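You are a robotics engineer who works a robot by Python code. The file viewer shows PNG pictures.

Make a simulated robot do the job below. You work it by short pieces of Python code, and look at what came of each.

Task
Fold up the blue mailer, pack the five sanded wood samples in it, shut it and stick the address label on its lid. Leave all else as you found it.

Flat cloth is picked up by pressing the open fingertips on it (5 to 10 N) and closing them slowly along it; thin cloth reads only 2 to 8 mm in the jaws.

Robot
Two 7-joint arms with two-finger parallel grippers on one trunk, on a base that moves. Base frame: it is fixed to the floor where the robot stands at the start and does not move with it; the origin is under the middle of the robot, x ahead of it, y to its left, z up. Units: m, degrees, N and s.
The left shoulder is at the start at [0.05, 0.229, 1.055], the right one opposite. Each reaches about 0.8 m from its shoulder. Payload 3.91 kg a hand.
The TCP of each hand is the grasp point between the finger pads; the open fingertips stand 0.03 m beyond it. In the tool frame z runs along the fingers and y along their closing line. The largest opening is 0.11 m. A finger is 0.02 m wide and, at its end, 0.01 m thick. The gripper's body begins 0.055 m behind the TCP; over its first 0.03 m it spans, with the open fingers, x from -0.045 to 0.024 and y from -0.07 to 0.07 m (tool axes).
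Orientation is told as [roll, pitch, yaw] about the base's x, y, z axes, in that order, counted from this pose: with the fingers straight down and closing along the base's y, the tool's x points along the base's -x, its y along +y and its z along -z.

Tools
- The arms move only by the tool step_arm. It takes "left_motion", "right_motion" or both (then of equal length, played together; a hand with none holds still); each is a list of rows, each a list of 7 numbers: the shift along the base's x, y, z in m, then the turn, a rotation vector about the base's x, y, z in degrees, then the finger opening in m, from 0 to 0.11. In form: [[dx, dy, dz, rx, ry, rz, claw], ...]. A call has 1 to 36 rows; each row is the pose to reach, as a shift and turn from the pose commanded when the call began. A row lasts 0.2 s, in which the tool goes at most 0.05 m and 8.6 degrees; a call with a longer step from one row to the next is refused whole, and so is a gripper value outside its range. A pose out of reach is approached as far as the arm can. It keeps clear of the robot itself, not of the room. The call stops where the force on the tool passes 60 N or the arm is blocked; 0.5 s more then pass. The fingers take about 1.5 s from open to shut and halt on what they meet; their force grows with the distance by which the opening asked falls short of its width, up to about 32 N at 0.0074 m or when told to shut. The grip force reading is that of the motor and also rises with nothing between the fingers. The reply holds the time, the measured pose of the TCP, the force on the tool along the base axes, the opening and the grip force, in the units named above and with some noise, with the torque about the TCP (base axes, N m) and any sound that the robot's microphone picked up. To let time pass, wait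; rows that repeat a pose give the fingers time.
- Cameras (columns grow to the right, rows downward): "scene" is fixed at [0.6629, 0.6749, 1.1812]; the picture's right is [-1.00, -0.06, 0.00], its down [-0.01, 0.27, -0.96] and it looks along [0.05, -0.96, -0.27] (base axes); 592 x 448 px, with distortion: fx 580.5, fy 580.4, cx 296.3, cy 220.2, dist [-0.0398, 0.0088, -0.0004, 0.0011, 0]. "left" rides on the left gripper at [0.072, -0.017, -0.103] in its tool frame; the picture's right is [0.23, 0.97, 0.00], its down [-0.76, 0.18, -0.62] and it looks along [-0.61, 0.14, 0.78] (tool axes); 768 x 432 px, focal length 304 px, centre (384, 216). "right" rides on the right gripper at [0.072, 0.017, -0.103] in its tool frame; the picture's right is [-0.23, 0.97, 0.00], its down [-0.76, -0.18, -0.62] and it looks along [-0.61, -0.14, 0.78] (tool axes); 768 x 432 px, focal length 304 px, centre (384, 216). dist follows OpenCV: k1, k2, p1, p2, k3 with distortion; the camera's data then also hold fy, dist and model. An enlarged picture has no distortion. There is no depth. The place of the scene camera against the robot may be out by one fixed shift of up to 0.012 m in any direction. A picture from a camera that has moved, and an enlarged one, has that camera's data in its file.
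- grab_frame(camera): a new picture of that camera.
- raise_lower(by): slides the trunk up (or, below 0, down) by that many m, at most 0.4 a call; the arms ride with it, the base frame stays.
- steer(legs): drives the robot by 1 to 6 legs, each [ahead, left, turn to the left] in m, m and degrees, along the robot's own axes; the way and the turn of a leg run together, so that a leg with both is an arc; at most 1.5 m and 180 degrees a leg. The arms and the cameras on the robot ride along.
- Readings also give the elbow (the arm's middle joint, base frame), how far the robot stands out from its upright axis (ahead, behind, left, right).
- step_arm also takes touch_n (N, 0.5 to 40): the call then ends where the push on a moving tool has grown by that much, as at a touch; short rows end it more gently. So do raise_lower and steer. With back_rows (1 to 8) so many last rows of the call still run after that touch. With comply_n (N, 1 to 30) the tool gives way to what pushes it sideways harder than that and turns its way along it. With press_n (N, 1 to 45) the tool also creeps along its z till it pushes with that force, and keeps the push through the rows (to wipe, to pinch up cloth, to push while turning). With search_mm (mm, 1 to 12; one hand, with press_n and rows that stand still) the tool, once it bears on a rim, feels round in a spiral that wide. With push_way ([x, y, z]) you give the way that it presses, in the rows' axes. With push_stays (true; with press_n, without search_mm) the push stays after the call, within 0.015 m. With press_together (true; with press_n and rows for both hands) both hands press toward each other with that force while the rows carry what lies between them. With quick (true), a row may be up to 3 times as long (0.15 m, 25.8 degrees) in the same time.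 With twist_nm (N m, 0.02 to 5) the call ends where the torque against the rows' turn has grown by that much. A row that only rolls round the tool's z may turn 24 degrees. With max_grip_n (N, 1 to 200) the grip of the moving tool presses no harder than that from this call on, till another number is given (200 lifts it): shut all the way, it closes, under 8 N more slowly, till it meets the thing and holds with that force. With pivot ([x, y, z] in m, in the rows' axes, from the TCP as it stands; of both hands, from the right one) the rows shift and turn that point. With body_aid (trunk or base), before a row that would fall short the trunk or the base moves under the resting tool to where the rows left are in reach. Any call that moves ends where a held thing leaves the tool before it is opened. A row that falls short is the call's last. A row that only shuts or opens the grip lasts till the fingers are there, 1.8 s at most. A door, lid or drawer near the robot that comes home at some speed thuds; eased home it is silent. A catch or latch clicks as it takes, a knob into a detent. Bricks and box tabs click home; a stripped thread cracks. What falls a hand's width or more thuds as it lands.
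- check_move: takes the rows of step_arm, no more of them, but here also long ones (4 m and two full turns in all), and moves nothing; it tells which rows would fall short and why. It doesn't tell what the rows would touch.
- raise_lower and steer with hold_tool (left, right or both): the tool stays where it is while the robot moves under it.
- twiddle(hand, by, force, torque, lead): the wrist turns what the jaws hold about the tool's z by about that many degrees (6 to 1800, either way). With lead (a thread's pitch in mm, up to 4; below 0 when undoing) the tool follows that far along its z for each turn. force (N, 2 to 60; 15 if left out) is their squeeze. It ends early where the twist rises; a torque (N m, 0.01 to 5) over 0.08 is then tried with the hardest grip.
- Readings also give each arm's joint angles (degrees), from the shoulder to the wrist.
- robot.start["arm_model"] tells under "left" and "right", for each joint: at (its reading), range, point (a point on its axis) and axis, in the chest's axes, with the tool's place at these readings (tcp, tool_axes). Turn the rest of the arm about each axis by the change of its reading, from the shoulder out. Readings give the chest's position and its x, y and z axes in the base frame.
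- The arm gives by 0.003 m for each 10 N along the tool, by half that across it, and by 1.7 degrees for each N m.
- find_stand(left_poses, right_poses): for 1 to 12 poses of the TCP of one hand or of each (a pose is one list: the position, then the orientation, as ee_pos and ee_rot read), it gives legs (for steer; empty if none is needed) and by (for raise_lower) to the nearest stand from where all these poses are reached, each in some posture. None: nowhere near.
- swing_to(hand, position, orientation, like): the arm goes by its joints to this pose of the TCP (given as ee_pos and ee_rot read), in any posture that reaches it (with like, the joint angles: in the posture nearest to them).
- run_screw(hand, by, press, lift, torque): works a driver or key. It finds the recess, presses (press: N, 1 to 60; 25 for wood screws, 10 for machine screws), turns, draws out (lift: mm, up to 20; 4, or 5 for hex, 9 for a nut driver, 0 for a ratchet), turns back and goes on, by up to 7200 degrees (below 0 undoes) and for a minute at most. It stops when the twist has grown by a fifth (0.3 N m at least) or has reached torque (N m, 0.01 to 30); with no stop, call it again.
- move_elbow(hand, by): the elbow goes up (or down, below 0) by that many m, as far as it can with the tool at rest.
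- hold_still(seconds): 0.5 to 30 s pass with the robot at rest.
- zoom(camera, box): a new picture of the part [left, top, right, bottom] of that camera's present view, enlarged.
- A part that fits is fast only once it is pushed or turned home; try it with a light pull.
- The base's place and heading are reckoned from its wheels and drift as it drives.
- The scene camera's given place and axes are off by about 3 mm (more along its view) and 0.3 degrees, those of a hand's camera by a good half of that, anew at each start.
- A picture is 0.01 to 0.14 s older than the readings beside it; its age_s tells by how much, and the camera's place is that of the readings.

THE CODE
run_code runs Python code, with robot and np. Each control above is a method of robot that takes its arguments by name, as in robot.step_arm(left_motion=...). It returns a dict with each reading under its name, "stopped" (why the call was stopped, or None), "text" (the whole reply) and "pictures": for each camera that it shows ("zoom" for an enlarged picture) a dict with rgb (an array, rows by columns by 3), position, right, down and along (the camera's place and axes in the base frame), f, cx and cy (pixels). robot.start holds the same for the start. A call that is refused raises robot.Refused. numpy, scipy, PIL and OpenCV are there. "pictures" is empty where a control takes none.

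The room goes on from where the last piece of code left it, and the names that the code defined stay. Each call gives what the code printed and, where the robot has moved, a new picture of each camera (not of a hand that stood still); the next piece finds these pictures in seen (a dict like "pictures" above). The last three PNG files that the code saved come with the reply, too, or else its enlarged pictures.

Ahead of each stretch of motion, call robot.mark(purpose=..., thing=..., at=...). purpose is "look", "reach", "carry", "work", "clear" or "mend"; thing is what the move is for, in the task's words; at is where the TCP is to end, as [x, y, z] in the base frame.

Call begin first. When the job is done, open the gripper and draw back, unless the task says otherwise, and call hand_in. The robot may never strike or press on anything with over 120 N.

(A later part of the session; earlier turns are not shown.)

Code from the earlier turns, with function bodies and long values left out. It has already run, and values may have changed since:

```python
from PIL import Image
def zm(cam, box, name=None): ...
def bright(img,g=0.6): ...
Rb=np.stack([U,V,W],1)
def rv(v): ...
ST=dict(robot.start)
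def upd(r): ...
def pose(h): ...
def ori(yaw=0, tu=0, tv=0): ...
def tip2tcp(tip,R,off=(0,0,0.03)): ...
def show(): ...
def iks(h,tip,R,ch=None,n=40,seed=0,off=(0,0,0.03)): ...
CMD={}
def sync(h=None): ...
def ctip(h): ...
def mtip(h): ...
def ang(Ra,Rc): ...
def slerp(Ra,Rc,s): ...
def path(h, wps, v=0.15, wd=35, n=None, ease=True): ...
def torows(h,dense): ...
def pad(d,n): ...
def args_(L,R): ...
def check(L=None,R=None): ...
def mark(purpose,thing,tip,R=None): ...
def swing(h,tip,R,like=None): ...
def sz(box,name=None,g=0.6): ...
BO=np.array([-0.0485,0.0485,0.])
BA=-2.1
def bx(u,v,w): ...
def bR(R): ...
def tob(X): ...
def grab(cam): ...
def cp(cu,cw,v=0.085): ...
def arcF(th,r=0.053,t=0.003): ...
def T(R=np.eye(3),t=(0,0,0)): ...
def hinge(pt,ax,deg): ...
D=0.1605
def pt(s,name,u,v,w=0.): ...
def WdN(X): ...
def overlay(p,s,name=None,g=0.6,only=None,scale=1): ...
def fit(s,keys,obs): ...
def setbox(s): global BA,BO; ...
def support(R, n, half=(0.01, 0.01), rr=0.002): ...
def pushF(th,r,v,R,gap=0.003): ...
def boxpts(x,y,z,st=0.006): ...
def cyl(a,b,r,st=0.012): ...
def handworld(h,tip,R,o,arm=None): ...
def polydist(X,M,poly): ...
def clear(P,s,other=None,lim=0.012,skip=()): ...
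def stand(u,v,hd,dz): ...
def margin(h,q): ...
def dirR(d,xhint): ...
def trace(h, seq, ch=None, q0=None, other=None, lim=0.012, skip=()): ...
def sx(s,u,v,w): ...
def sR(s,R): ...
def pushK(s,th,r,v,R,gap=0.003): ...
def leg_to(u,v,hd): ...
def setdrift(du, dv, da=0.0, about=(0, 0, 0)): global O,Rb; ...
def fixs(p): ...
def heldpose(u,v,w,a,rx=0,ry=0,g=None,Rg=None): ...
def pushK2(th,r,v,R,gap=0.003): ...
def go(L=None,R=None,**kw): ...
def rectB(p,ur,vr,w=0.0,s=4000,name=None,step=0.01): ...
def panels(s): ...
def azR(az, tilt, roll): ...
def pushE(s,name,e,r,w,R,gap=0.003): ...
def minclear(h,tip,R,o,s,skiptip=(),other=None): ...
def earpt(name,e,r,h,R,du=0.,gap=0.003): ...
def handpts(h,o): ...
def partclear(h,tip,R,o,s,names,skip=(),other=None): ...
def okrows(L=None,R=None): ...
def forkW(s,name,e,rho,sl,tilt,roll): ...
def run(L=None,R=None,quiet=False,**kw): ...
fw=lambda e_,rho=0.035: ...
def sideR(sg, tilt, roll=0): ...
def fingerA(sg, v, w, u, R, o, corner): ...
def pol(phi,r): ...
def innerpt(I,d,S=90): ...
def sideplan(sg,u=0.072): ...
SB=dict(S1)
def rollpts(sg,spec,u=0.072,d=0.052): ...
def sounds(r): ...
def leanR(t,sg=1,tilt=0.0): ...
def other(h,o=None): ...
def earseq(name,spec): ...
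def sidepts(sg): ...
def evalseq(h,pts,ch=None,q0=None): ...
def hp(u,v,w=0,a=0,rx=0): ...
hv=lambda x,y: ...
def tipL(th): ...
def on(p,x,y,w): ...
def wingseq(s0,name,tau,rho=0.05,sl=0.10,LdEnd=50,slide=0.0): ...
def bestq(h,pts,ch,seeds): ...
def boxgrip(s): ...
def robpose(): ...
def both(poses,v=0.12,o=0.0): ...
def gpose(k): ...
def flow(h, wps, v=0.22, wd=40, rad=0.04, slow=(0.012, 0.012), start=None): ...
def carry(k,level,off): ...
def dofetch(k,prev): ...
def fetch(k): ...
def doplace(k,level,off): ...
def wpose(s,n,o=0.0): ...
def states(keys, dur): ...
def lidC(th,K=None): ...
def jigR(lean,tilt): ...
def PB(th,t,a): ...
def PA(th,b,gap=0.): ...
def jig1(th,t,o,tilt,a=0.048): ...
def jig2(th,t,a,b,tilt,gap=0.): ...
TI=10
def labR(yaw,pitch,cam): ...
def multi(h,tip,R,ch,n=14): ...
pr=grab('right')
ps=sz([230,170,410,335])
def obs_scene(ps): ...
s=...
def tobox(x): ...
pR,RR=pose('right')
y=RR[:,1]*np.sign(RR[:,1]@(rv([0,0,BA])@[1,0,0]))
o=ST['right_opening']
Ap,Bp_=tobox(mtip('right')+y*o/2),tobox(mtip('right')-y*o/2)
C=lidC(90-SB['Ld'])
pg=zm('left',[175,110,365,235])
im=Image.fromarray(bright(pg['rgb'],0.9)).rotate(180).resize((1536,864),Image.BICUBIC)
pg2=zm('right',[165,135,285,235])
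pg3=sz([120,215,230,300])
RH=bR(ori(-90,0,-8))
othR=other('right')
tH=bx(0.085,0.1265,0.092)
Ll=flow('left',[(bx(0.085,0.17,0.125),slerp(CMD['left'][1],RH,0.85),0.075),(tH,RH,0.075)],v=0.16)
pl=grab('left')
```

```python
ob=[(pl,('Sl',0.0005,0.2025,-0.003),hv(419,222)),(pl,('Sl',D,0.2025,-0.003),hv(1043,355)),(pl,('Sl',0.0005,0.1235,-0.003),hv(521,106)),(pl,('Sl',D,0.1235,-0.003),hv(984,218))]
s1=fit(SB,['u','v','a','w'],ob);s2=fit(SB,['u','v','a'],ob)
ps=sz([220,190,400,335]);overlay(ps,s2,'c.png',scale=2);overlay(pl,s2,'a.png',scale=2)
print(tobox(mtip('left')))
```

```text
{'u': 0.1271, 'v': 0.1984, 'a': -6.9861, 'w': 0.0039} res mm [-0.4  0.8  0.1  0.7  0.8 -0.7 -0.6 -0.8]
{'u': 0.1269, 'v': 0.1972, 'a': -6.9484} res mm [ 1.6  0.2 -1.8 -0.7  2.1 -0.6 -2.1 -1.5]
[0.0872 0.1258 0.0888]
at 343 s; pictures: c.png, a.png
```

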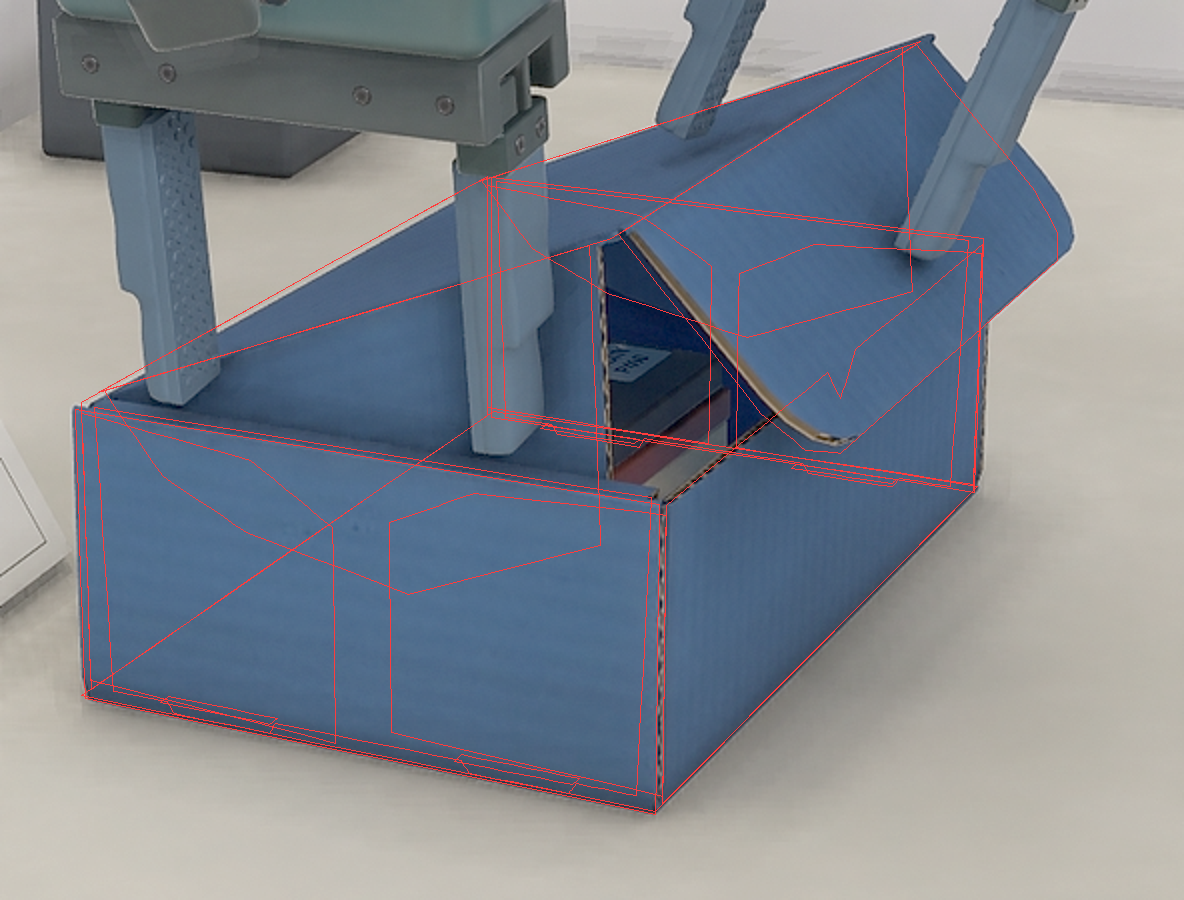

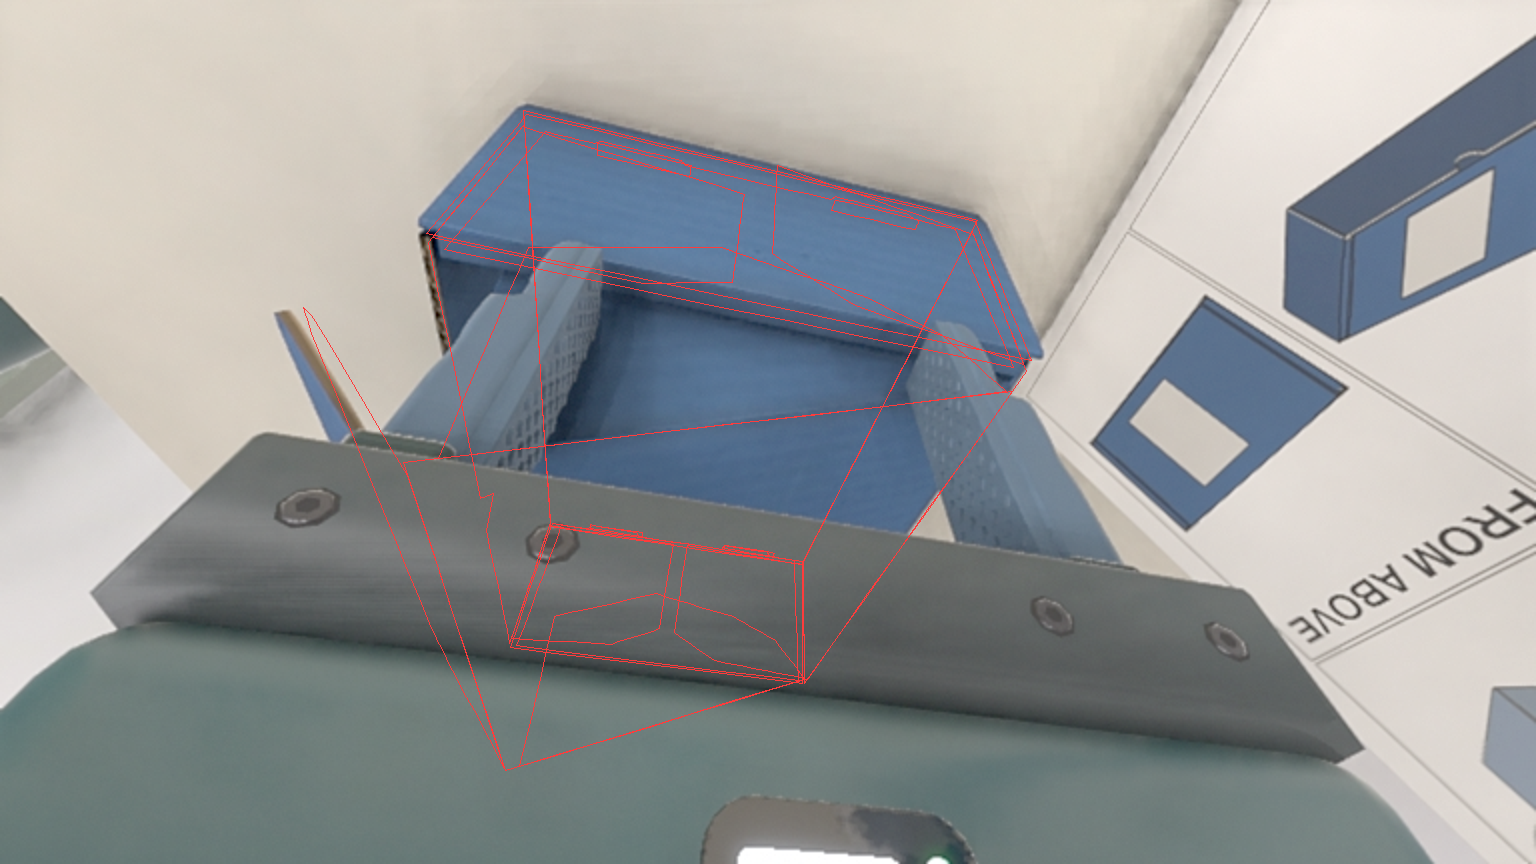

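```python
tL=ctip('left').copy();RL=CMD['left'][1];ev=rv([0,0,BA])@np.array([0,1,0.])
Ll=[(tL+0.006*ev+[0,0,-0.002],RL,0.075),(tL+0.006*ev+[0,0,-0.008],RL,0.075),(tL+0.006*ev+[0,0,-0.0125],RL,0.075)]
r=go(Ll);print('L force',(np.array(ST['left_force'])@Rb).round(1),tobox(mtip('left')))
from scipy.optimize import brentq
def jig3(th,t,a,o,gap):
    b=brentq(lambda b:np.linalg.norm(PA(th,b,gap)-PB(th,t,a))-o,0.012,0.12);return (*jig2(th,t,a,b,TI,gap)[:2],o)
j0=jig3(22.5,69,0.039,0.061,0.005);print(tobox(j0[0]),tobox(ctip('right')),tobox(mtip('right')),ang(j0[1],CMD['right'][1]))
P3=[(23.5,72),(25,77),(26.7,82),(28.3,87),(29.7,92),(30.7,97),(31.2,102),(31.2,106),(31,108.5)]
RJ=[jig3(th,t,0.039,0.061,0.004) for th,t in P3];print([(tobox(x[0]).round(4).tolist(),round(float(ang(x[1],jigR(0,TI))),1)) for x in RJ])
```

```text
L force [0.3 0.6 3.8] [0.0869 0.1305 0.0792]
[ 0.0181 -0.      0.1213] [0.0178 0.0031 0.1208] [0.0156 0.003  0.1223] 1.0546017868777011
[([0.0204, -0.0, 0.1222], 20.2), ([0.0239, -0.0, 0.1242], 20.0), ([0.0277, -0.0, 0.1266], 19.3), ([0.0318, -0.0, 0.1286], 18.4), ([0.036, -0.0, 0.13], 17.2), ([0.0399, 0.0, 0.1304], 16.0), ([0.0436, -0.0, 0.1298], 14.9), ([0.0463, 0.0, 0.1285], 14.2), ([0.0478, -0.0, 0.1273], 13.8)]
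at 344 s; pictures: scene, left
```

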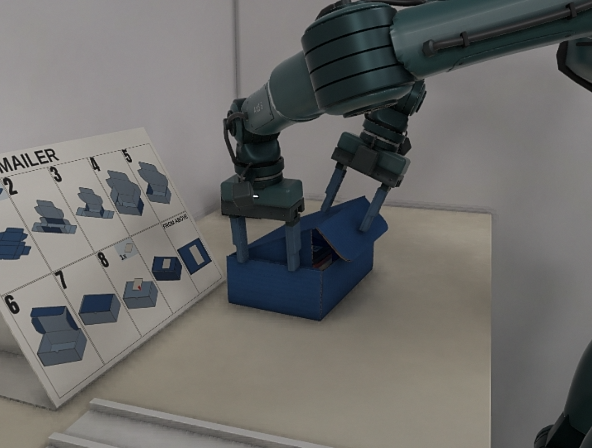

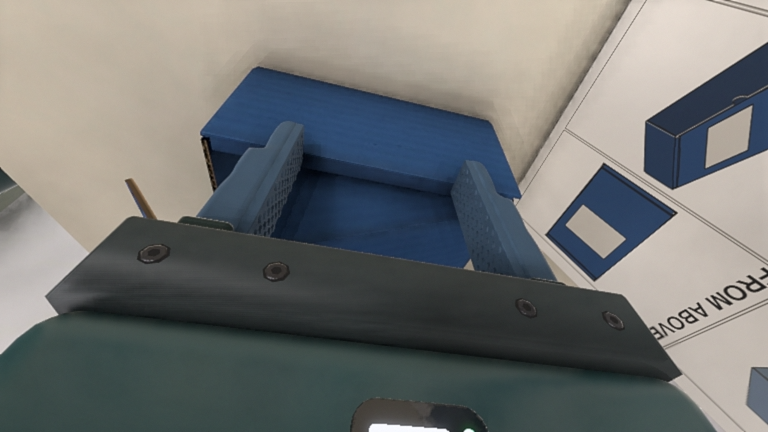

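```python
tL=ctip('left').copy();Ll=[(tL+[0,0,-0.0028],RL,0.075),(tL+[0,0,-0.0055],RL,0.075)]
hold=(ctip('right'),CMD['right'][1],CMD['right'][2]);dv=0.003*ev
RJ=[(t+dv,R,o) for t,R,o in RJ]
mark('work','blue mailer: tuck flap',*RJ[-1][:2])
r=go(Ll,[hold]*2+RJ);show();print(sounds(r))
s=dict(SB,Tk=108,Ld=59)
pl=grab('left');overlay(pl,s,'a.png',scale=2)
ps=sz([220,180,400,335]);overlay(ps,s,'c.png',scale=2)
```

```text
left tip [0.2287 0.3116 0.079 ] z [-0.016 -0.147 -0.989] x [ 0.121  0.982 -0.148] open 0.0749 gf 0.1 F [ 1.4  0.6 10.6] elbow [0.044 0.564 0.371] q [72.9, 28.6, -92.4, 73.3, 84.7, -69.5, -45.3]
right tip [0.1677 0.1913 0.1296] z [ 0.248  0.149 -0.957] x [-0.082 -0.981 -0.174] open 0.0612 gf 2.3 F [-3.8  0.   2.6] elbow [ 0.001 -0.072  0.495] q [99.4, 12.2, -124.0, 92.8, 85.0, -45.5, -7.1]
stopped None chest [-0.317  0.248  0.456] clock 346.2
[]
at 346 s; pictures: scene, right, a.png, c.png
```

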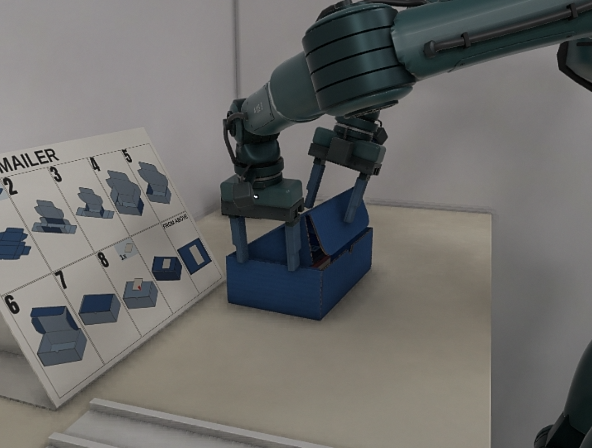

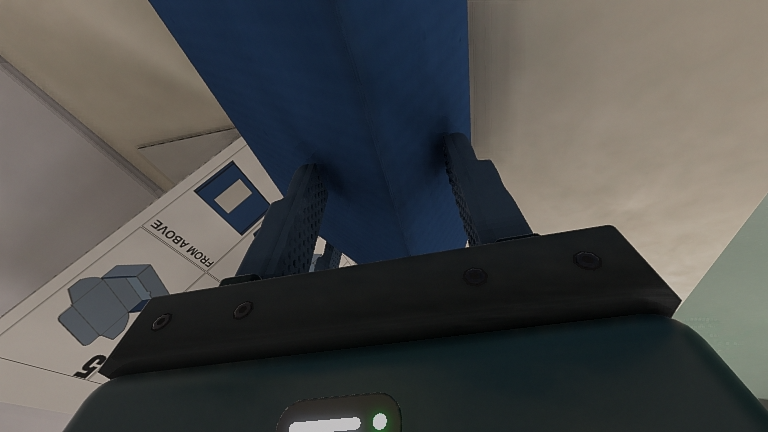

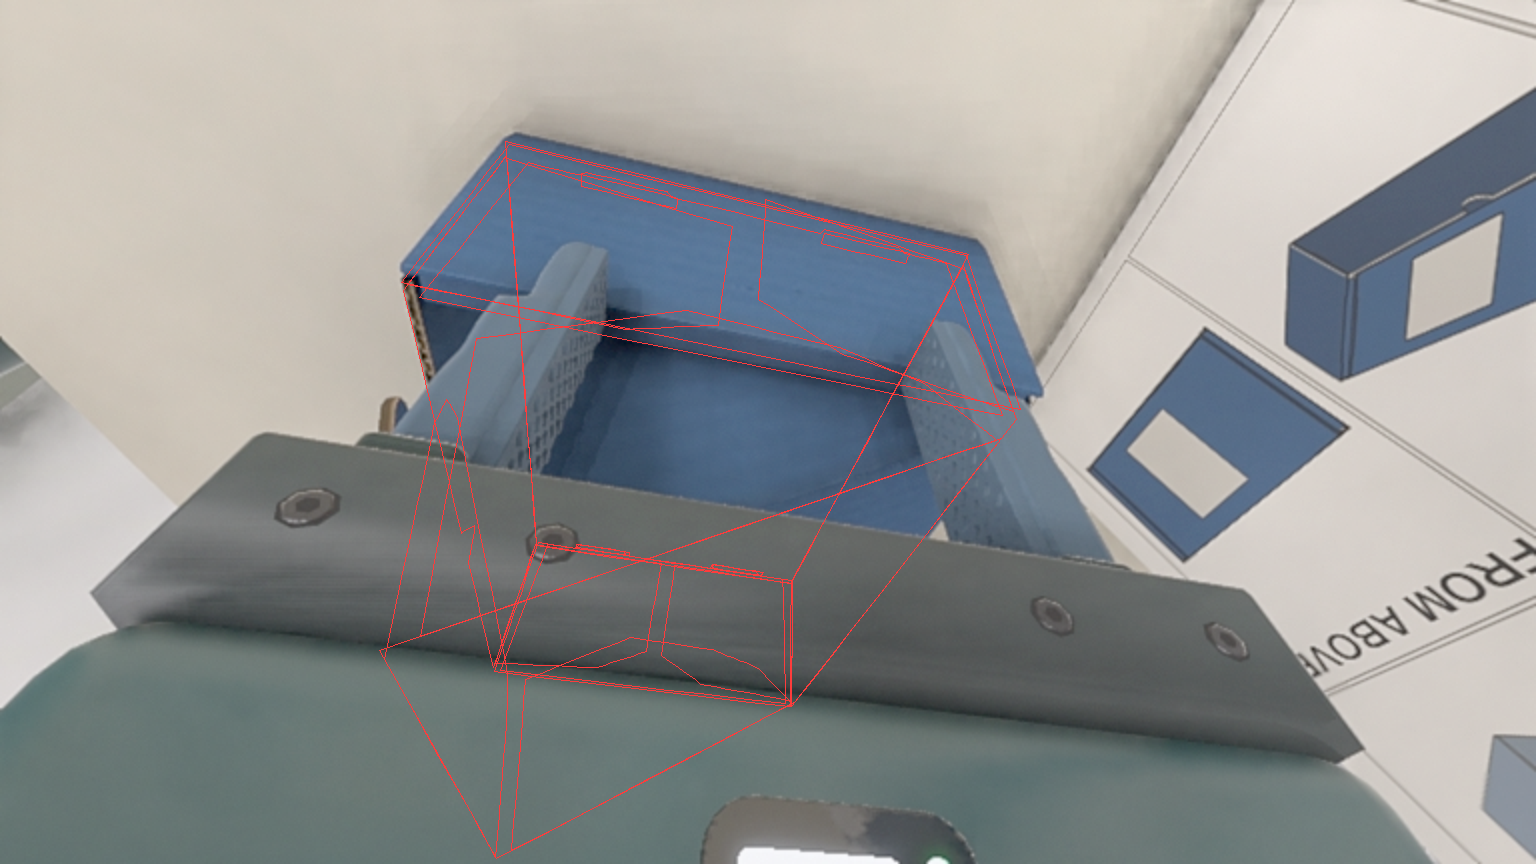

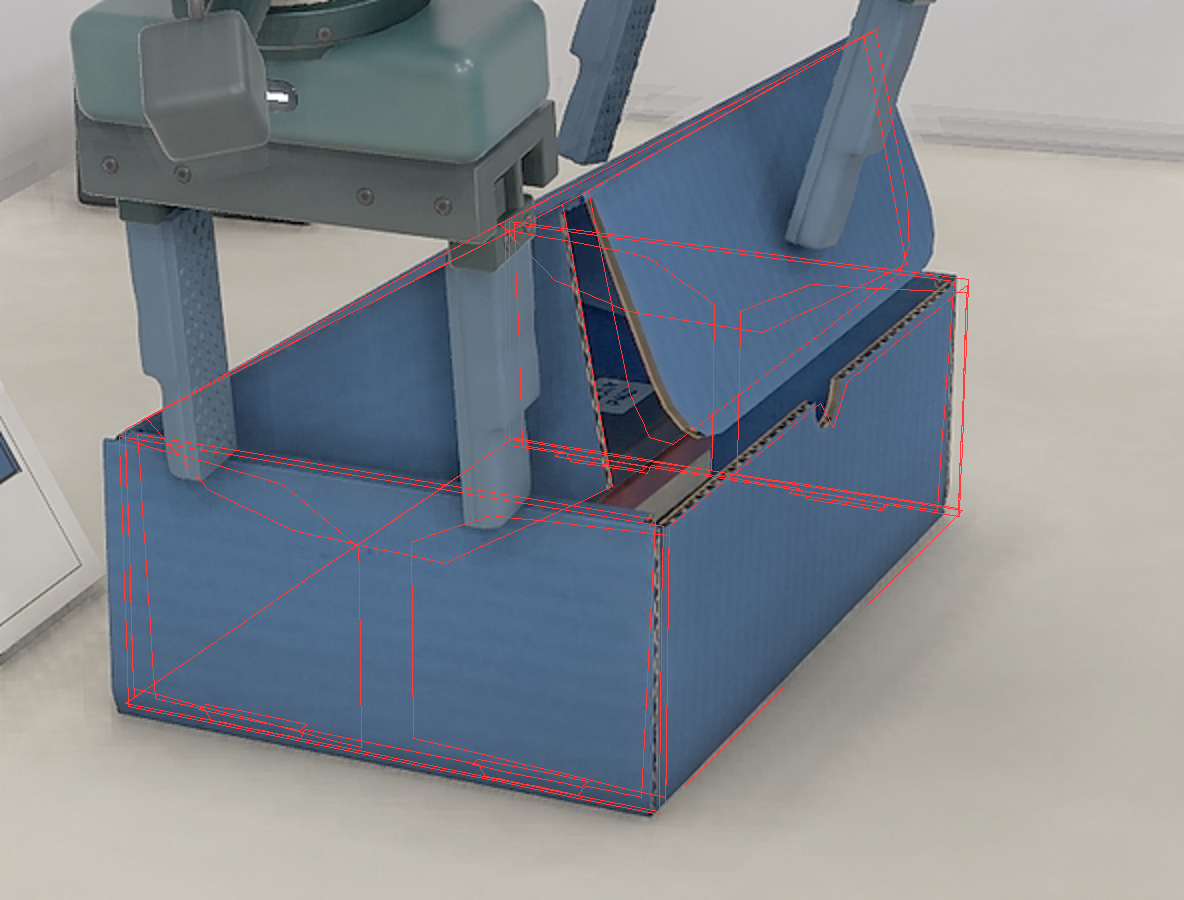

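```python
ob=[(ps,('Sl',0.0005,0.2025,-0.003),hv(654,524)),(ps,('Sl',D,0.2025,-0.003),hv(104,441)),(ps,('Sl',0.0005,0.1235,-0.003),hv(651,810)),(ps,('Sl',D,0.1235,-0.003),hv(114,706)),(ps,('Sr',0.0005,-0.1235,-0.003),hv(951,504)),(ps,('Sr',0.0005,-0.2025,-0.003),hv(954,277)),(ps,('Tk',0.394,0.107,-0.003),hv(591,197)),(ps,('Tk',0.466,0.088,-0.003),hv(716,433)),(ps,('Tk',0.466,-0.088,-0.003),hv(927,262)),(ps,('F',-0.0765,0.011,-0.003),hv(812,405)),(ps,('F',-0.0765,-0.011,-0.003),hv(838,381))]
s=fit(dict(SB,Tk=99,Ld=59),['u','v','a','Ld','Tk','F'],ob);overlay(ps,s,'c.png',scale=2)
SB.update(s);setbox(SB)
pR,RR=pose('right');y=RR[:,1]*np.sign(RR[:,1]@(rv([0,0,BA])@[1,0,0]));o=ST['right_opening']
Ap,Bp_=tobox(mtip('right')+y*o/2),tobox(mtip('right')-y*o/2);C=lidC(90-SB['Ld']);print(Ap,Bp_,C,np.linalg.norm(Ap[[0,2]]-C),np.linalg.norm(Bp_[[0,2]]-C),'tip',tobox(pt(SB,'Tk',0.466,0,-0.003)),'wall',tobox(pt(SB,'F',-0.0765,0.05,0)))
print(tobox(ctip('right')),tobox(mtip('right')))
```

```text
{'u': 0.1291, 'v': 0.1912, 'a': -6.5506, 'Ld': 59.276, 'Tk': 98.8292, 'F': 91.6117} res mm [-0.5  0.5  0.4 -0.7 -0.6  1.1  0.2  0.7 -1.2  1.5  0.6 -1.2  0.6 -1.4
 -0.   0.4  0.3  0.6  0.1 -1.4  0.2 -0.8]
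[0.0681 0.0041 0.1367] [0.0086 0.0048 0.1225] [0.0281 0.1557] 0.044265927170703226 0.038515076846908955 tip [-0.0019 -0.      0.0911] wall [0.0022 0.05   0.077 ]
[0.0437 0.0044 0.1273] [0.0383 0.0045 0.1296]
at 346 s; pictures: c.png
```

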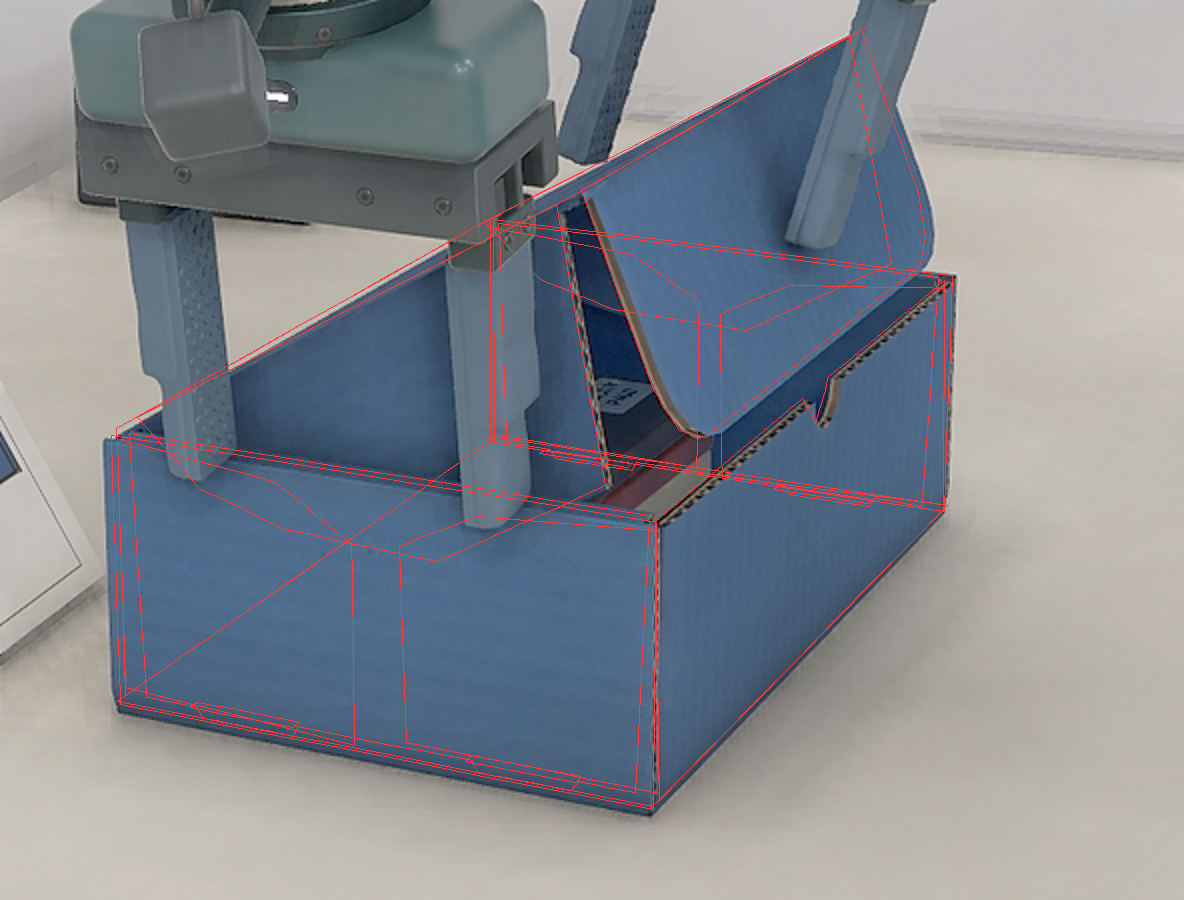

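```python
eu=rv([0,0,BA])@np.array([1,0,0.]);offs=0.0055*eu+0.0044*ev+[0,0,-0.002]
j0=jig3(30.7,98.8,0.0385,0.061,0.003);print(tobox(j0[0]+offs),tobox(ctip('right')),ang(j0[1],CMD['right'][1]))
RJ=[(t+offs,R,o) for t,R,o in [jig3(th,t,0.0385,0.061,0.002) for th,t in [(30.6,102),(30.2,106),(29.5,109.5),(28.5,110.5)]]]
mark('work','blue mailer: tuck flap',*RJ[-1][:2])
r=go(None,RJ);show()
s=dict(SB,Tk=110,Ld=61.5)
ps=sz([270,190,400,300]);overlay(ps,s,'c.png',scale=2)
```

```text
[0.0471 0.0044 0.1273] [0.0437 0.0044 0.1273] 0.7567272159530555
left tip [0.2287 0.3116 0.079 ] z [-0.016 -0.149 -0.989] x [ 0.12   0.981 -0.15 ] open 0.0749 gf 0.1 F [ 1.8  1.  10.4] elbow [0.044 0.564 0.371] q [72.9, 28.6, -92.4, 73.3, 84.7, -69.5, -45.3]
right tip [0.1775 0.1901 0.1211] z [ 0.222  0.15  -0.964] x [-0.074 -0.983 -0.17 ] open 0.0612 gf 1.9 F [-5.   0.2  3.1] elbow [ 0.005 -0.067  0.484] q [97.3, 11.7, -123.0, 88.5, 88.4, -46.1, -13.0]
stopped None chest [-0.317  0.248  0.456] clock 347.5
at 347 s; pictures: scene, right, c.png
```

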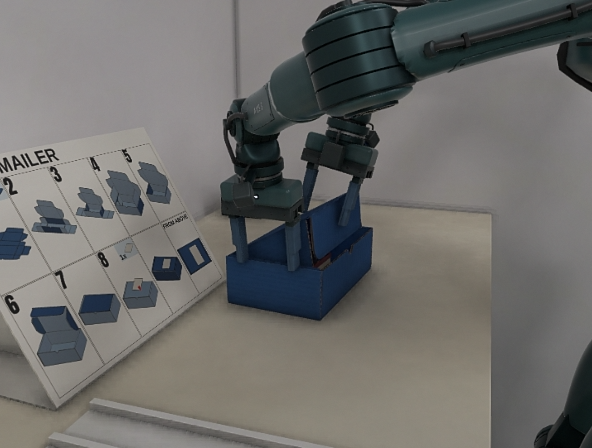

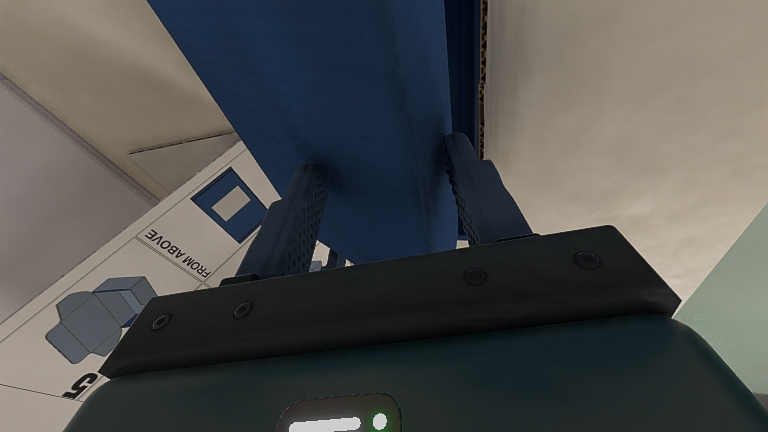

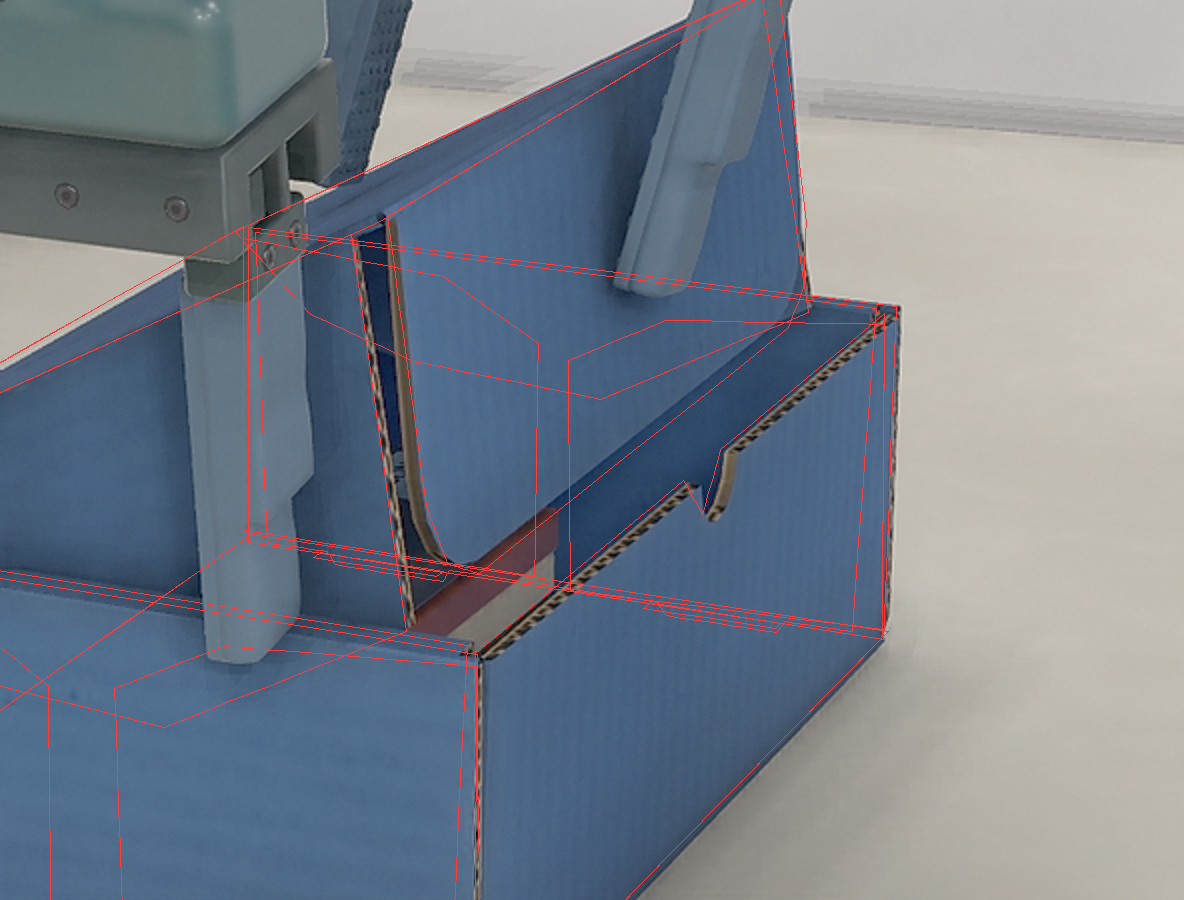

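```python
RJ=[(t+offs,R,o) for t,R,o in [jig3(th,t,0.0385,0.061,0.001) for th,t in [(26.5,110),(24.3,109),(22,107),(20,105)]]]
print([(tobox(x[0]).round(4).tolist(),round(float(ang(x[1],jigR(0,TI))),1)) for x in RJ])
def jigA(th,b,lean,o,off):
    R=jigR(lean,TI);l=np.radians(lean);m=PA(th,b)-o/2*np.array([np.cos(l),np.sin(l)])+0.0016*np.array([-np.sin(l),np.cos(l)]);return bx(m[0],0,m[1])+off,R,o
b0=brentq(lambda b:np.linalg.norm(PA(20,b,0.001)-PB(20,105,0.0385))-0.061,0.012,0.12);print(b0)
o2=0.003*eu+0.0044*ev+[0,0,-0.002]
RA=[jigA(th,b0,ln,o,o2) for th,ln,o in [(19,17,0.068),(17.5,12,0.079),(15,9,0.09),(12,8,0.09),(9,8,0.09),(6,8,0.09),(3.5,8,0.09),(2,8,0.09)]]
ths=[26.5,24.3,22,20,19,17.5,15,12,9,6,3.5,2]
othL=other('left')
for e,th in zip(RJ+RA,ths): print(th,tobox(e[0]).round(3),clear(handworld('right',*e),dict(SB,Ld=90-th,Tk=100),othL,0.012,('Ld','Tk')))
mark('work','blue mailer: lid',*RA[-1][:2])
r=go(None,RJ+RA);show();print(sounds(r))
s=dict(SB,Tk=88,Ld=88)
ps=sz([220,190,400,335]);overlay(ps,s,'c.png',scale=2,only=['Ld','F','Sl'])
```

```text
[([0.0517, 0.0044, 0.1143], 13.5), ([0.0496, 0.0044, 0.11], 15.9), ([0.0468, 0.0044, 0.1057], 18.7), ([0.0444, 0.0044, 0.1019], 21.1)]
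0.05450351612374047
26.5 [0.052 0.004 0.114] []
24.3 [0.05  0.004 0.11 ] []
22 [0.047 0.004 0.106] []
20 [0.044 0.004 0.102] ['tip-F:12']
19 [0.037 0.004 0.1  ] ['tip-F:11']
17.5 [0.03  0.004 0.1  ] []
15 [0.023 0.004 0.097] []
12 [0.022 0.004 0.092] []
9 [0.021 0.004 0.087] []
6 [0.02  0.004 0.082] []
3.5 [0.02  0.004 0.078] []
2 [0.019 0.004 0.075] []
left tip [0.2282 0.3114 0.0773] z [-0.016 -0.149 -0.989] x [ 0.12   0.981 -0.15 ] open 0.0749 gf 0.0 F [-0.6  0.8 11.3] elbow [0.047 0.567 0.375] q [72.7, 28.5, -92.5, 73.2, 84.6, -69.3, -45.4]
right tip [0.1486 0.1922 0.078 ] z [ 0.166  0.156 -0.974] x [-0.089 -0.981 -0.172] open 0.0909 gf 1.3 F [ 2.3 -0.5  3.6] elbow [ 0.007 -0.066  0.455] q [91.5, 11.8, -123.6, 89.2, 84.3, -45.1, -9.8]
stopped None chest [-0.317  0.247  0.458] clock 350.1
[]
at 350 s; pictures: scene, right, c.png
```

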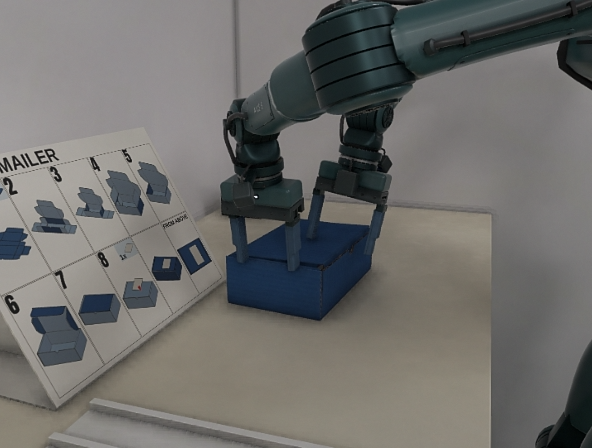

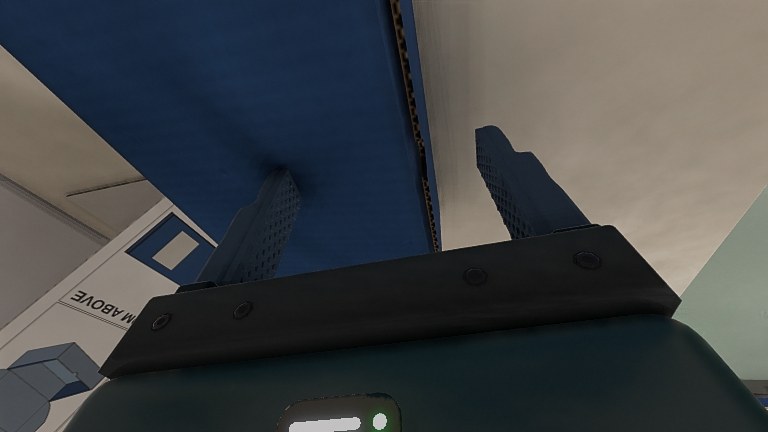

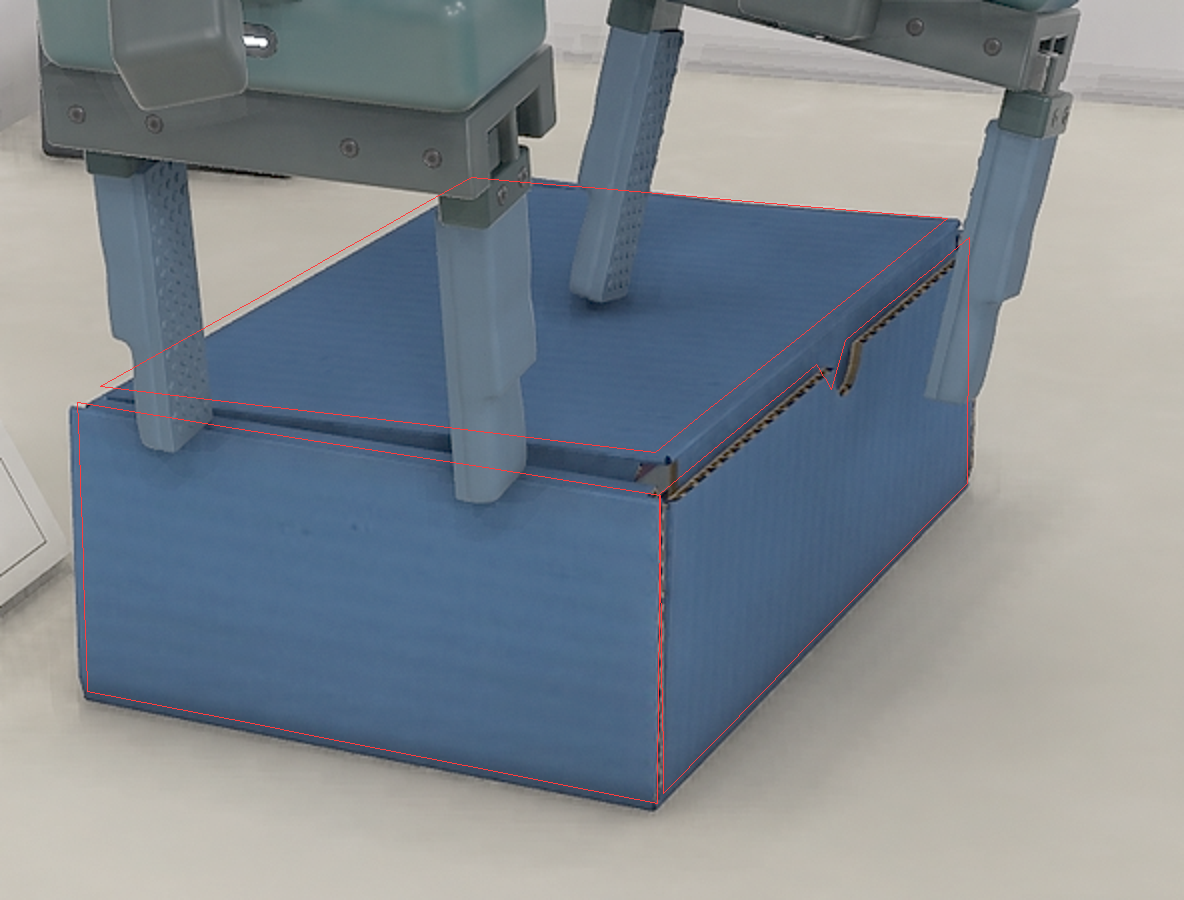

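```python
t,R,o=ctip('right').copy(),CMD['right'][1],CMD['right'][2]
mark('work','blue mailer: lid',t+[0,0,-0.008],R)
r=go(None,[(t+[0,0,-d]-0.0005*eu,R,o) for d in (0.003,0.006,0.0085,0.0105)]);show();print(sounds(r))
r=upd(robot.hold_still(seconds=2.0));print(sounds(r),ST['right_mean force'])
ps=sz([220,190,400,335],'c.png');Image.fromarray(bright(ps['rgb'],0.6)).resize((1184,900),Image.BICUBIC).save('c.png')
```

```text
left tip [0.2282 0.3115 0.0773] z [-0.016 -0.147 -0.989] x [ 0.121  0.982 -0.148] open 0.0749 gf 0.1 F [1.9 0.5 9.4] elbow [0.047 0.567 0.375] q [72.7, 28.5, -92.5, 73.0, 84.6, -69.3, -45.5]
right tip [0.1478 0.192  0.0707] z [ 0.172  0.156 -0.973] x [-0.093 -0.98  -0.174] open 0.0901 gf 0.0 F [-3.1 -3.  12.3] elbow [ 0.006 -0.066  0.452] q [90.5, 11.4, -124.0, 88.6, 82.9, -44.5, -8.7]
stopped None chest [-0.318  0.248  0.458] clock 351.1
[]
[] [-3.39, -1.84, 11.31]
at 353 s; pictures: scene, right, c.png
```

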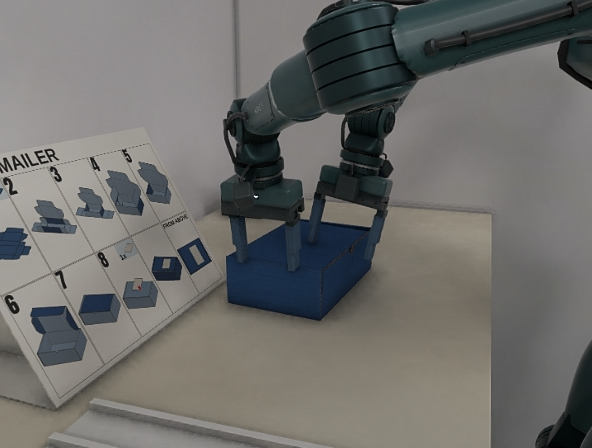

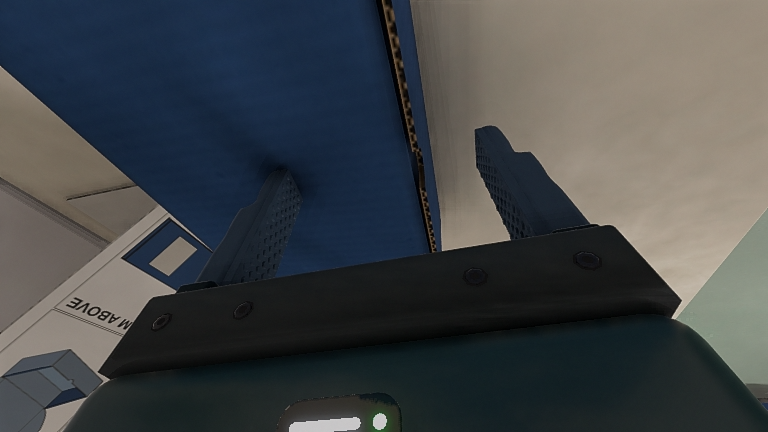

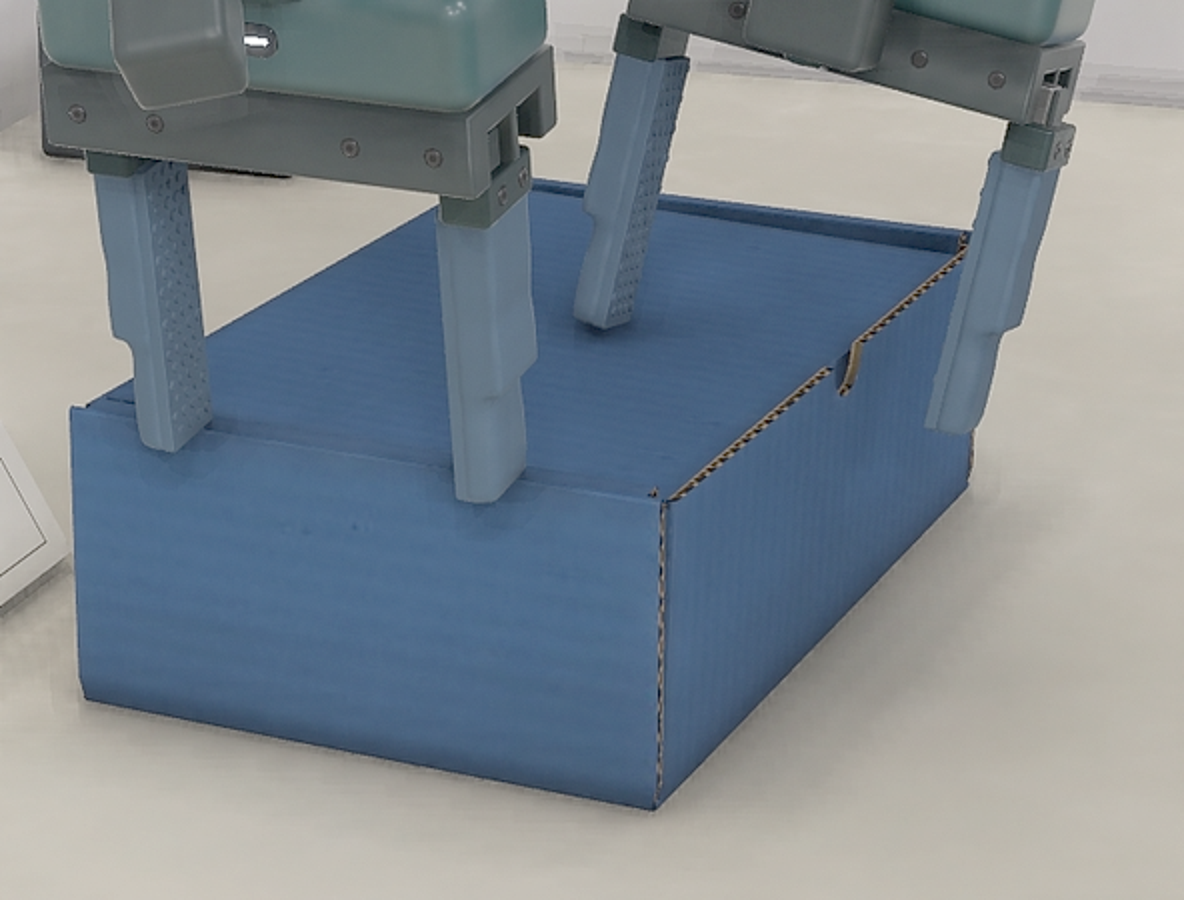

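```python
SB.update(Ld=91,Tk=88,u=0.1278,v=0.193);setbox(SB)
LABC=np.array([0.4635,-0.253,0.0722]);LYAW=-1.5
def pickpose(dy,cam,back=0.0,pitch=4,up=0.0):
    R=labR(LYAW,pitch,cam);R=rv([0,0,dy])@R
    return LABC+rv([0,0,LYAW])@np.array([-0.0575+0.02,0,0])-back*R[:,2]+[0,0,up],R
def putpose(dy,cam,pl_=12,pitch=4,up=0.0):
    Q=rv([0,0,BA])@rv([0,pl_,0]);R=Q@rv([0,0,dy])@labR(0,pitch,cam)
    far=bx(0.080+0.0575,-0.0195,0.077+up);return far+Q@np.array([-0.095,0,0]),R
def lin(a,b,n): return [(a[0]+(b[0]-a[0])*s,slerp(a[1],b[1],s),0.) for s in np.linspace(0,1,n+1)[1:]]
res=[]
for st in [(-0.315,0.21,3,0.08),(-0.315,0.22,8,0.10),(-0.315,0.25,10,0.12),(-0.33,0.22,8,0.06),(-0.30,0.25,5,0.14),(-0.30,0.22,8,0.21)]:
    ch=stand(*st)
    for dy in (0,16):
        for cam in (1,-1):
            pk=pickpose(dy,cam);pre=pickpose(dy,cam,0.06);upk=pickpose(dy,cam,0.04,up=0.07);ov=putpose(dy,cam,up=0.05);pu=putpose(dy,cam)
            best=None
            for m,q,P in multi('right',*pk,ch,6)[:3]:
                pts=[(*pk,0)]+lin(pk,upk,2)+lin(upk,ov,8)+lin(ov,pu,1)
                t,q2=evalseq('right',pts,ch,q);mm=int(t.split()[0][1:])
                if 'err0.000' in t and (best is None or mm>best[0]): best=(mm,t,q.round(0).astype(int).tolist(),q2.round(0).astype(int).tolist())
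            print(st,dy,cam,best[1:] if best else None)
```

```text
(-0.315, 0.21, 3, 0.08) 0 1 ('m1 j6:12 elbv-0.29 err0.000 jump36', [44, 47, -51, 50, -112, -13, -92], [65, 22, -103, 119, -11, -108, -167])
(-0.315, 0.21, 3, 0.08) 0 -1 ('m18 j6:1 elbv-0.27 err0.000 jump14', [35, 37, -18, 50, -29, 8, -21], [22, 16, -61, 119, -42, -88, -25])
(-0.315, 0.21, 3, 0.08) 16 1 ('m1 j6:40 elbv-0.14 err0.000 jump19', [50, 23, 42, 27, 75, -51, -11], [-15, -19, -19, 125, -21, -40, 89])
(-0.315, 0.21, 3, 0.08) 16 -1 ('m13 j6:6 elbv-0.29 err0.000 jump19', [49, 40, -35, 27, -19, 36, -23], [23, 29, -61, 125, -30, -72, -22])
(-0.315, 0.22, 8, 0.1) 0 1 ('m12 j6:2 elbv-0.23 err0.000 jump14', [30, 46, -23, 50, 22, 11, 119], [-10, -7, -30, 121, -58, -55, 133])
(-0.315, 0.22, 8, 0.1) 0 -1 ('m15 j6:2 elbv-0.25 err0.000 jump14', [27, 39, -7, 50, -29, 11, -24], [9, 16, -50, 121, -49, -80, -28])
(-0.315, 0.22, 8, 0.1) 16 1 ('m10 j6:2 elbv-0.27 err0.000 jump21', [47, 48, -55, 25, 12, 39, 146], [-7, 13, -31, 127, -35, -52, 133])
(-0.315, 0.22, 8, 0.1) 16 -1 ('m10 j6:2 elbv-0.28 err0.000 jump23', [48, 48, -59, 25, 16, 39, -35], [-8, 10, -29, 127, -34, -50, -50])
(-0.315, 0.25, 10, 0.12) 0 1 ('m1 j6:34 elbv-0.06 err0.000 jump20', [38, 22, 52, 39, 79, -38, -12], [-21, -22, -14, 123, -54, -35, 118])
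(-0.315, 0.25, 10, 0.12) 0 -1 ('m13 j6:3 elbv-0.21 err0.000 jump17', [29, 39, 0, 39, -31, 21, -28], [-1, 18, -41, 123, -51, -72, -27])
(-0.315, 0.25, 10, 0.12) 16 1 None
(-0.315, 0.25, 10, 0.12) 16 -1 None
(-0.33, 0.22, 8, 0.06) 0 1 ('m13 j6:1 elbv-0.24 err0.000 jump14', [34, 48, -26, 53, 19, 6, 125], [6, 6, -40, 124, -49, -75, 138])
(-0.33, 0.22, 8, 0.06) 0 -1 ('m13 j6:1 elbv-0.27 err0.000 jump14', [32, 45, -17, 53, -26, 6, -18], [23, 21, -57, 124, -39, -92, -25])
(-0.33, 0.22, 8, 0.06) 16 1 ('m1 j6:45 elbv-0.13 err0.000 jump19', [48, 28, 43, 31, 75, -52, -6], [-13, -19, -14, 130, -18, -45, 88])
(-0.33, 0.22, 8, 0.06) 16 -1 ('m8 j6:5 elbv-0.28 err0.000 jump19', [45, 47, -33, 31, -18, 35, -19], [20, 33, -52, 130, -27, -73, -24])
(-0.3, 0.25, 5, 0.14) 0 1 ('m4 j6:31 elbv-0.25 err0.000 jump22', [58, 46, -106, 31, -89, -37, -72], [56, 30, -106, 119, -23, -104, -163])
(-0.3, 0.25, 5, 0.14) 0 -1 ('m17 j6:5 elbv-0.21 err0.000 jump21', [36, 33, -1, 31, -34, 25, -33], [-1, 15, -45, 119, -54, -68, -26])
(-0.3, 0.25, 5, 0.14) 16 1 None
(-0.3, 0.25, 5, 0.14) 16 -1 None
(-0.3, 0.22, 8, 0.21) 0 1 None
(-0.3, 0.22, 8, 0.21) 0 -1 None
(-0.3, 0.22, 8, 0.21) 16 1 None
(-0.3, 0.22, 8, 0.21) 16 -1 None
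at 353 s; pictures: none, as the robot has not moved
```

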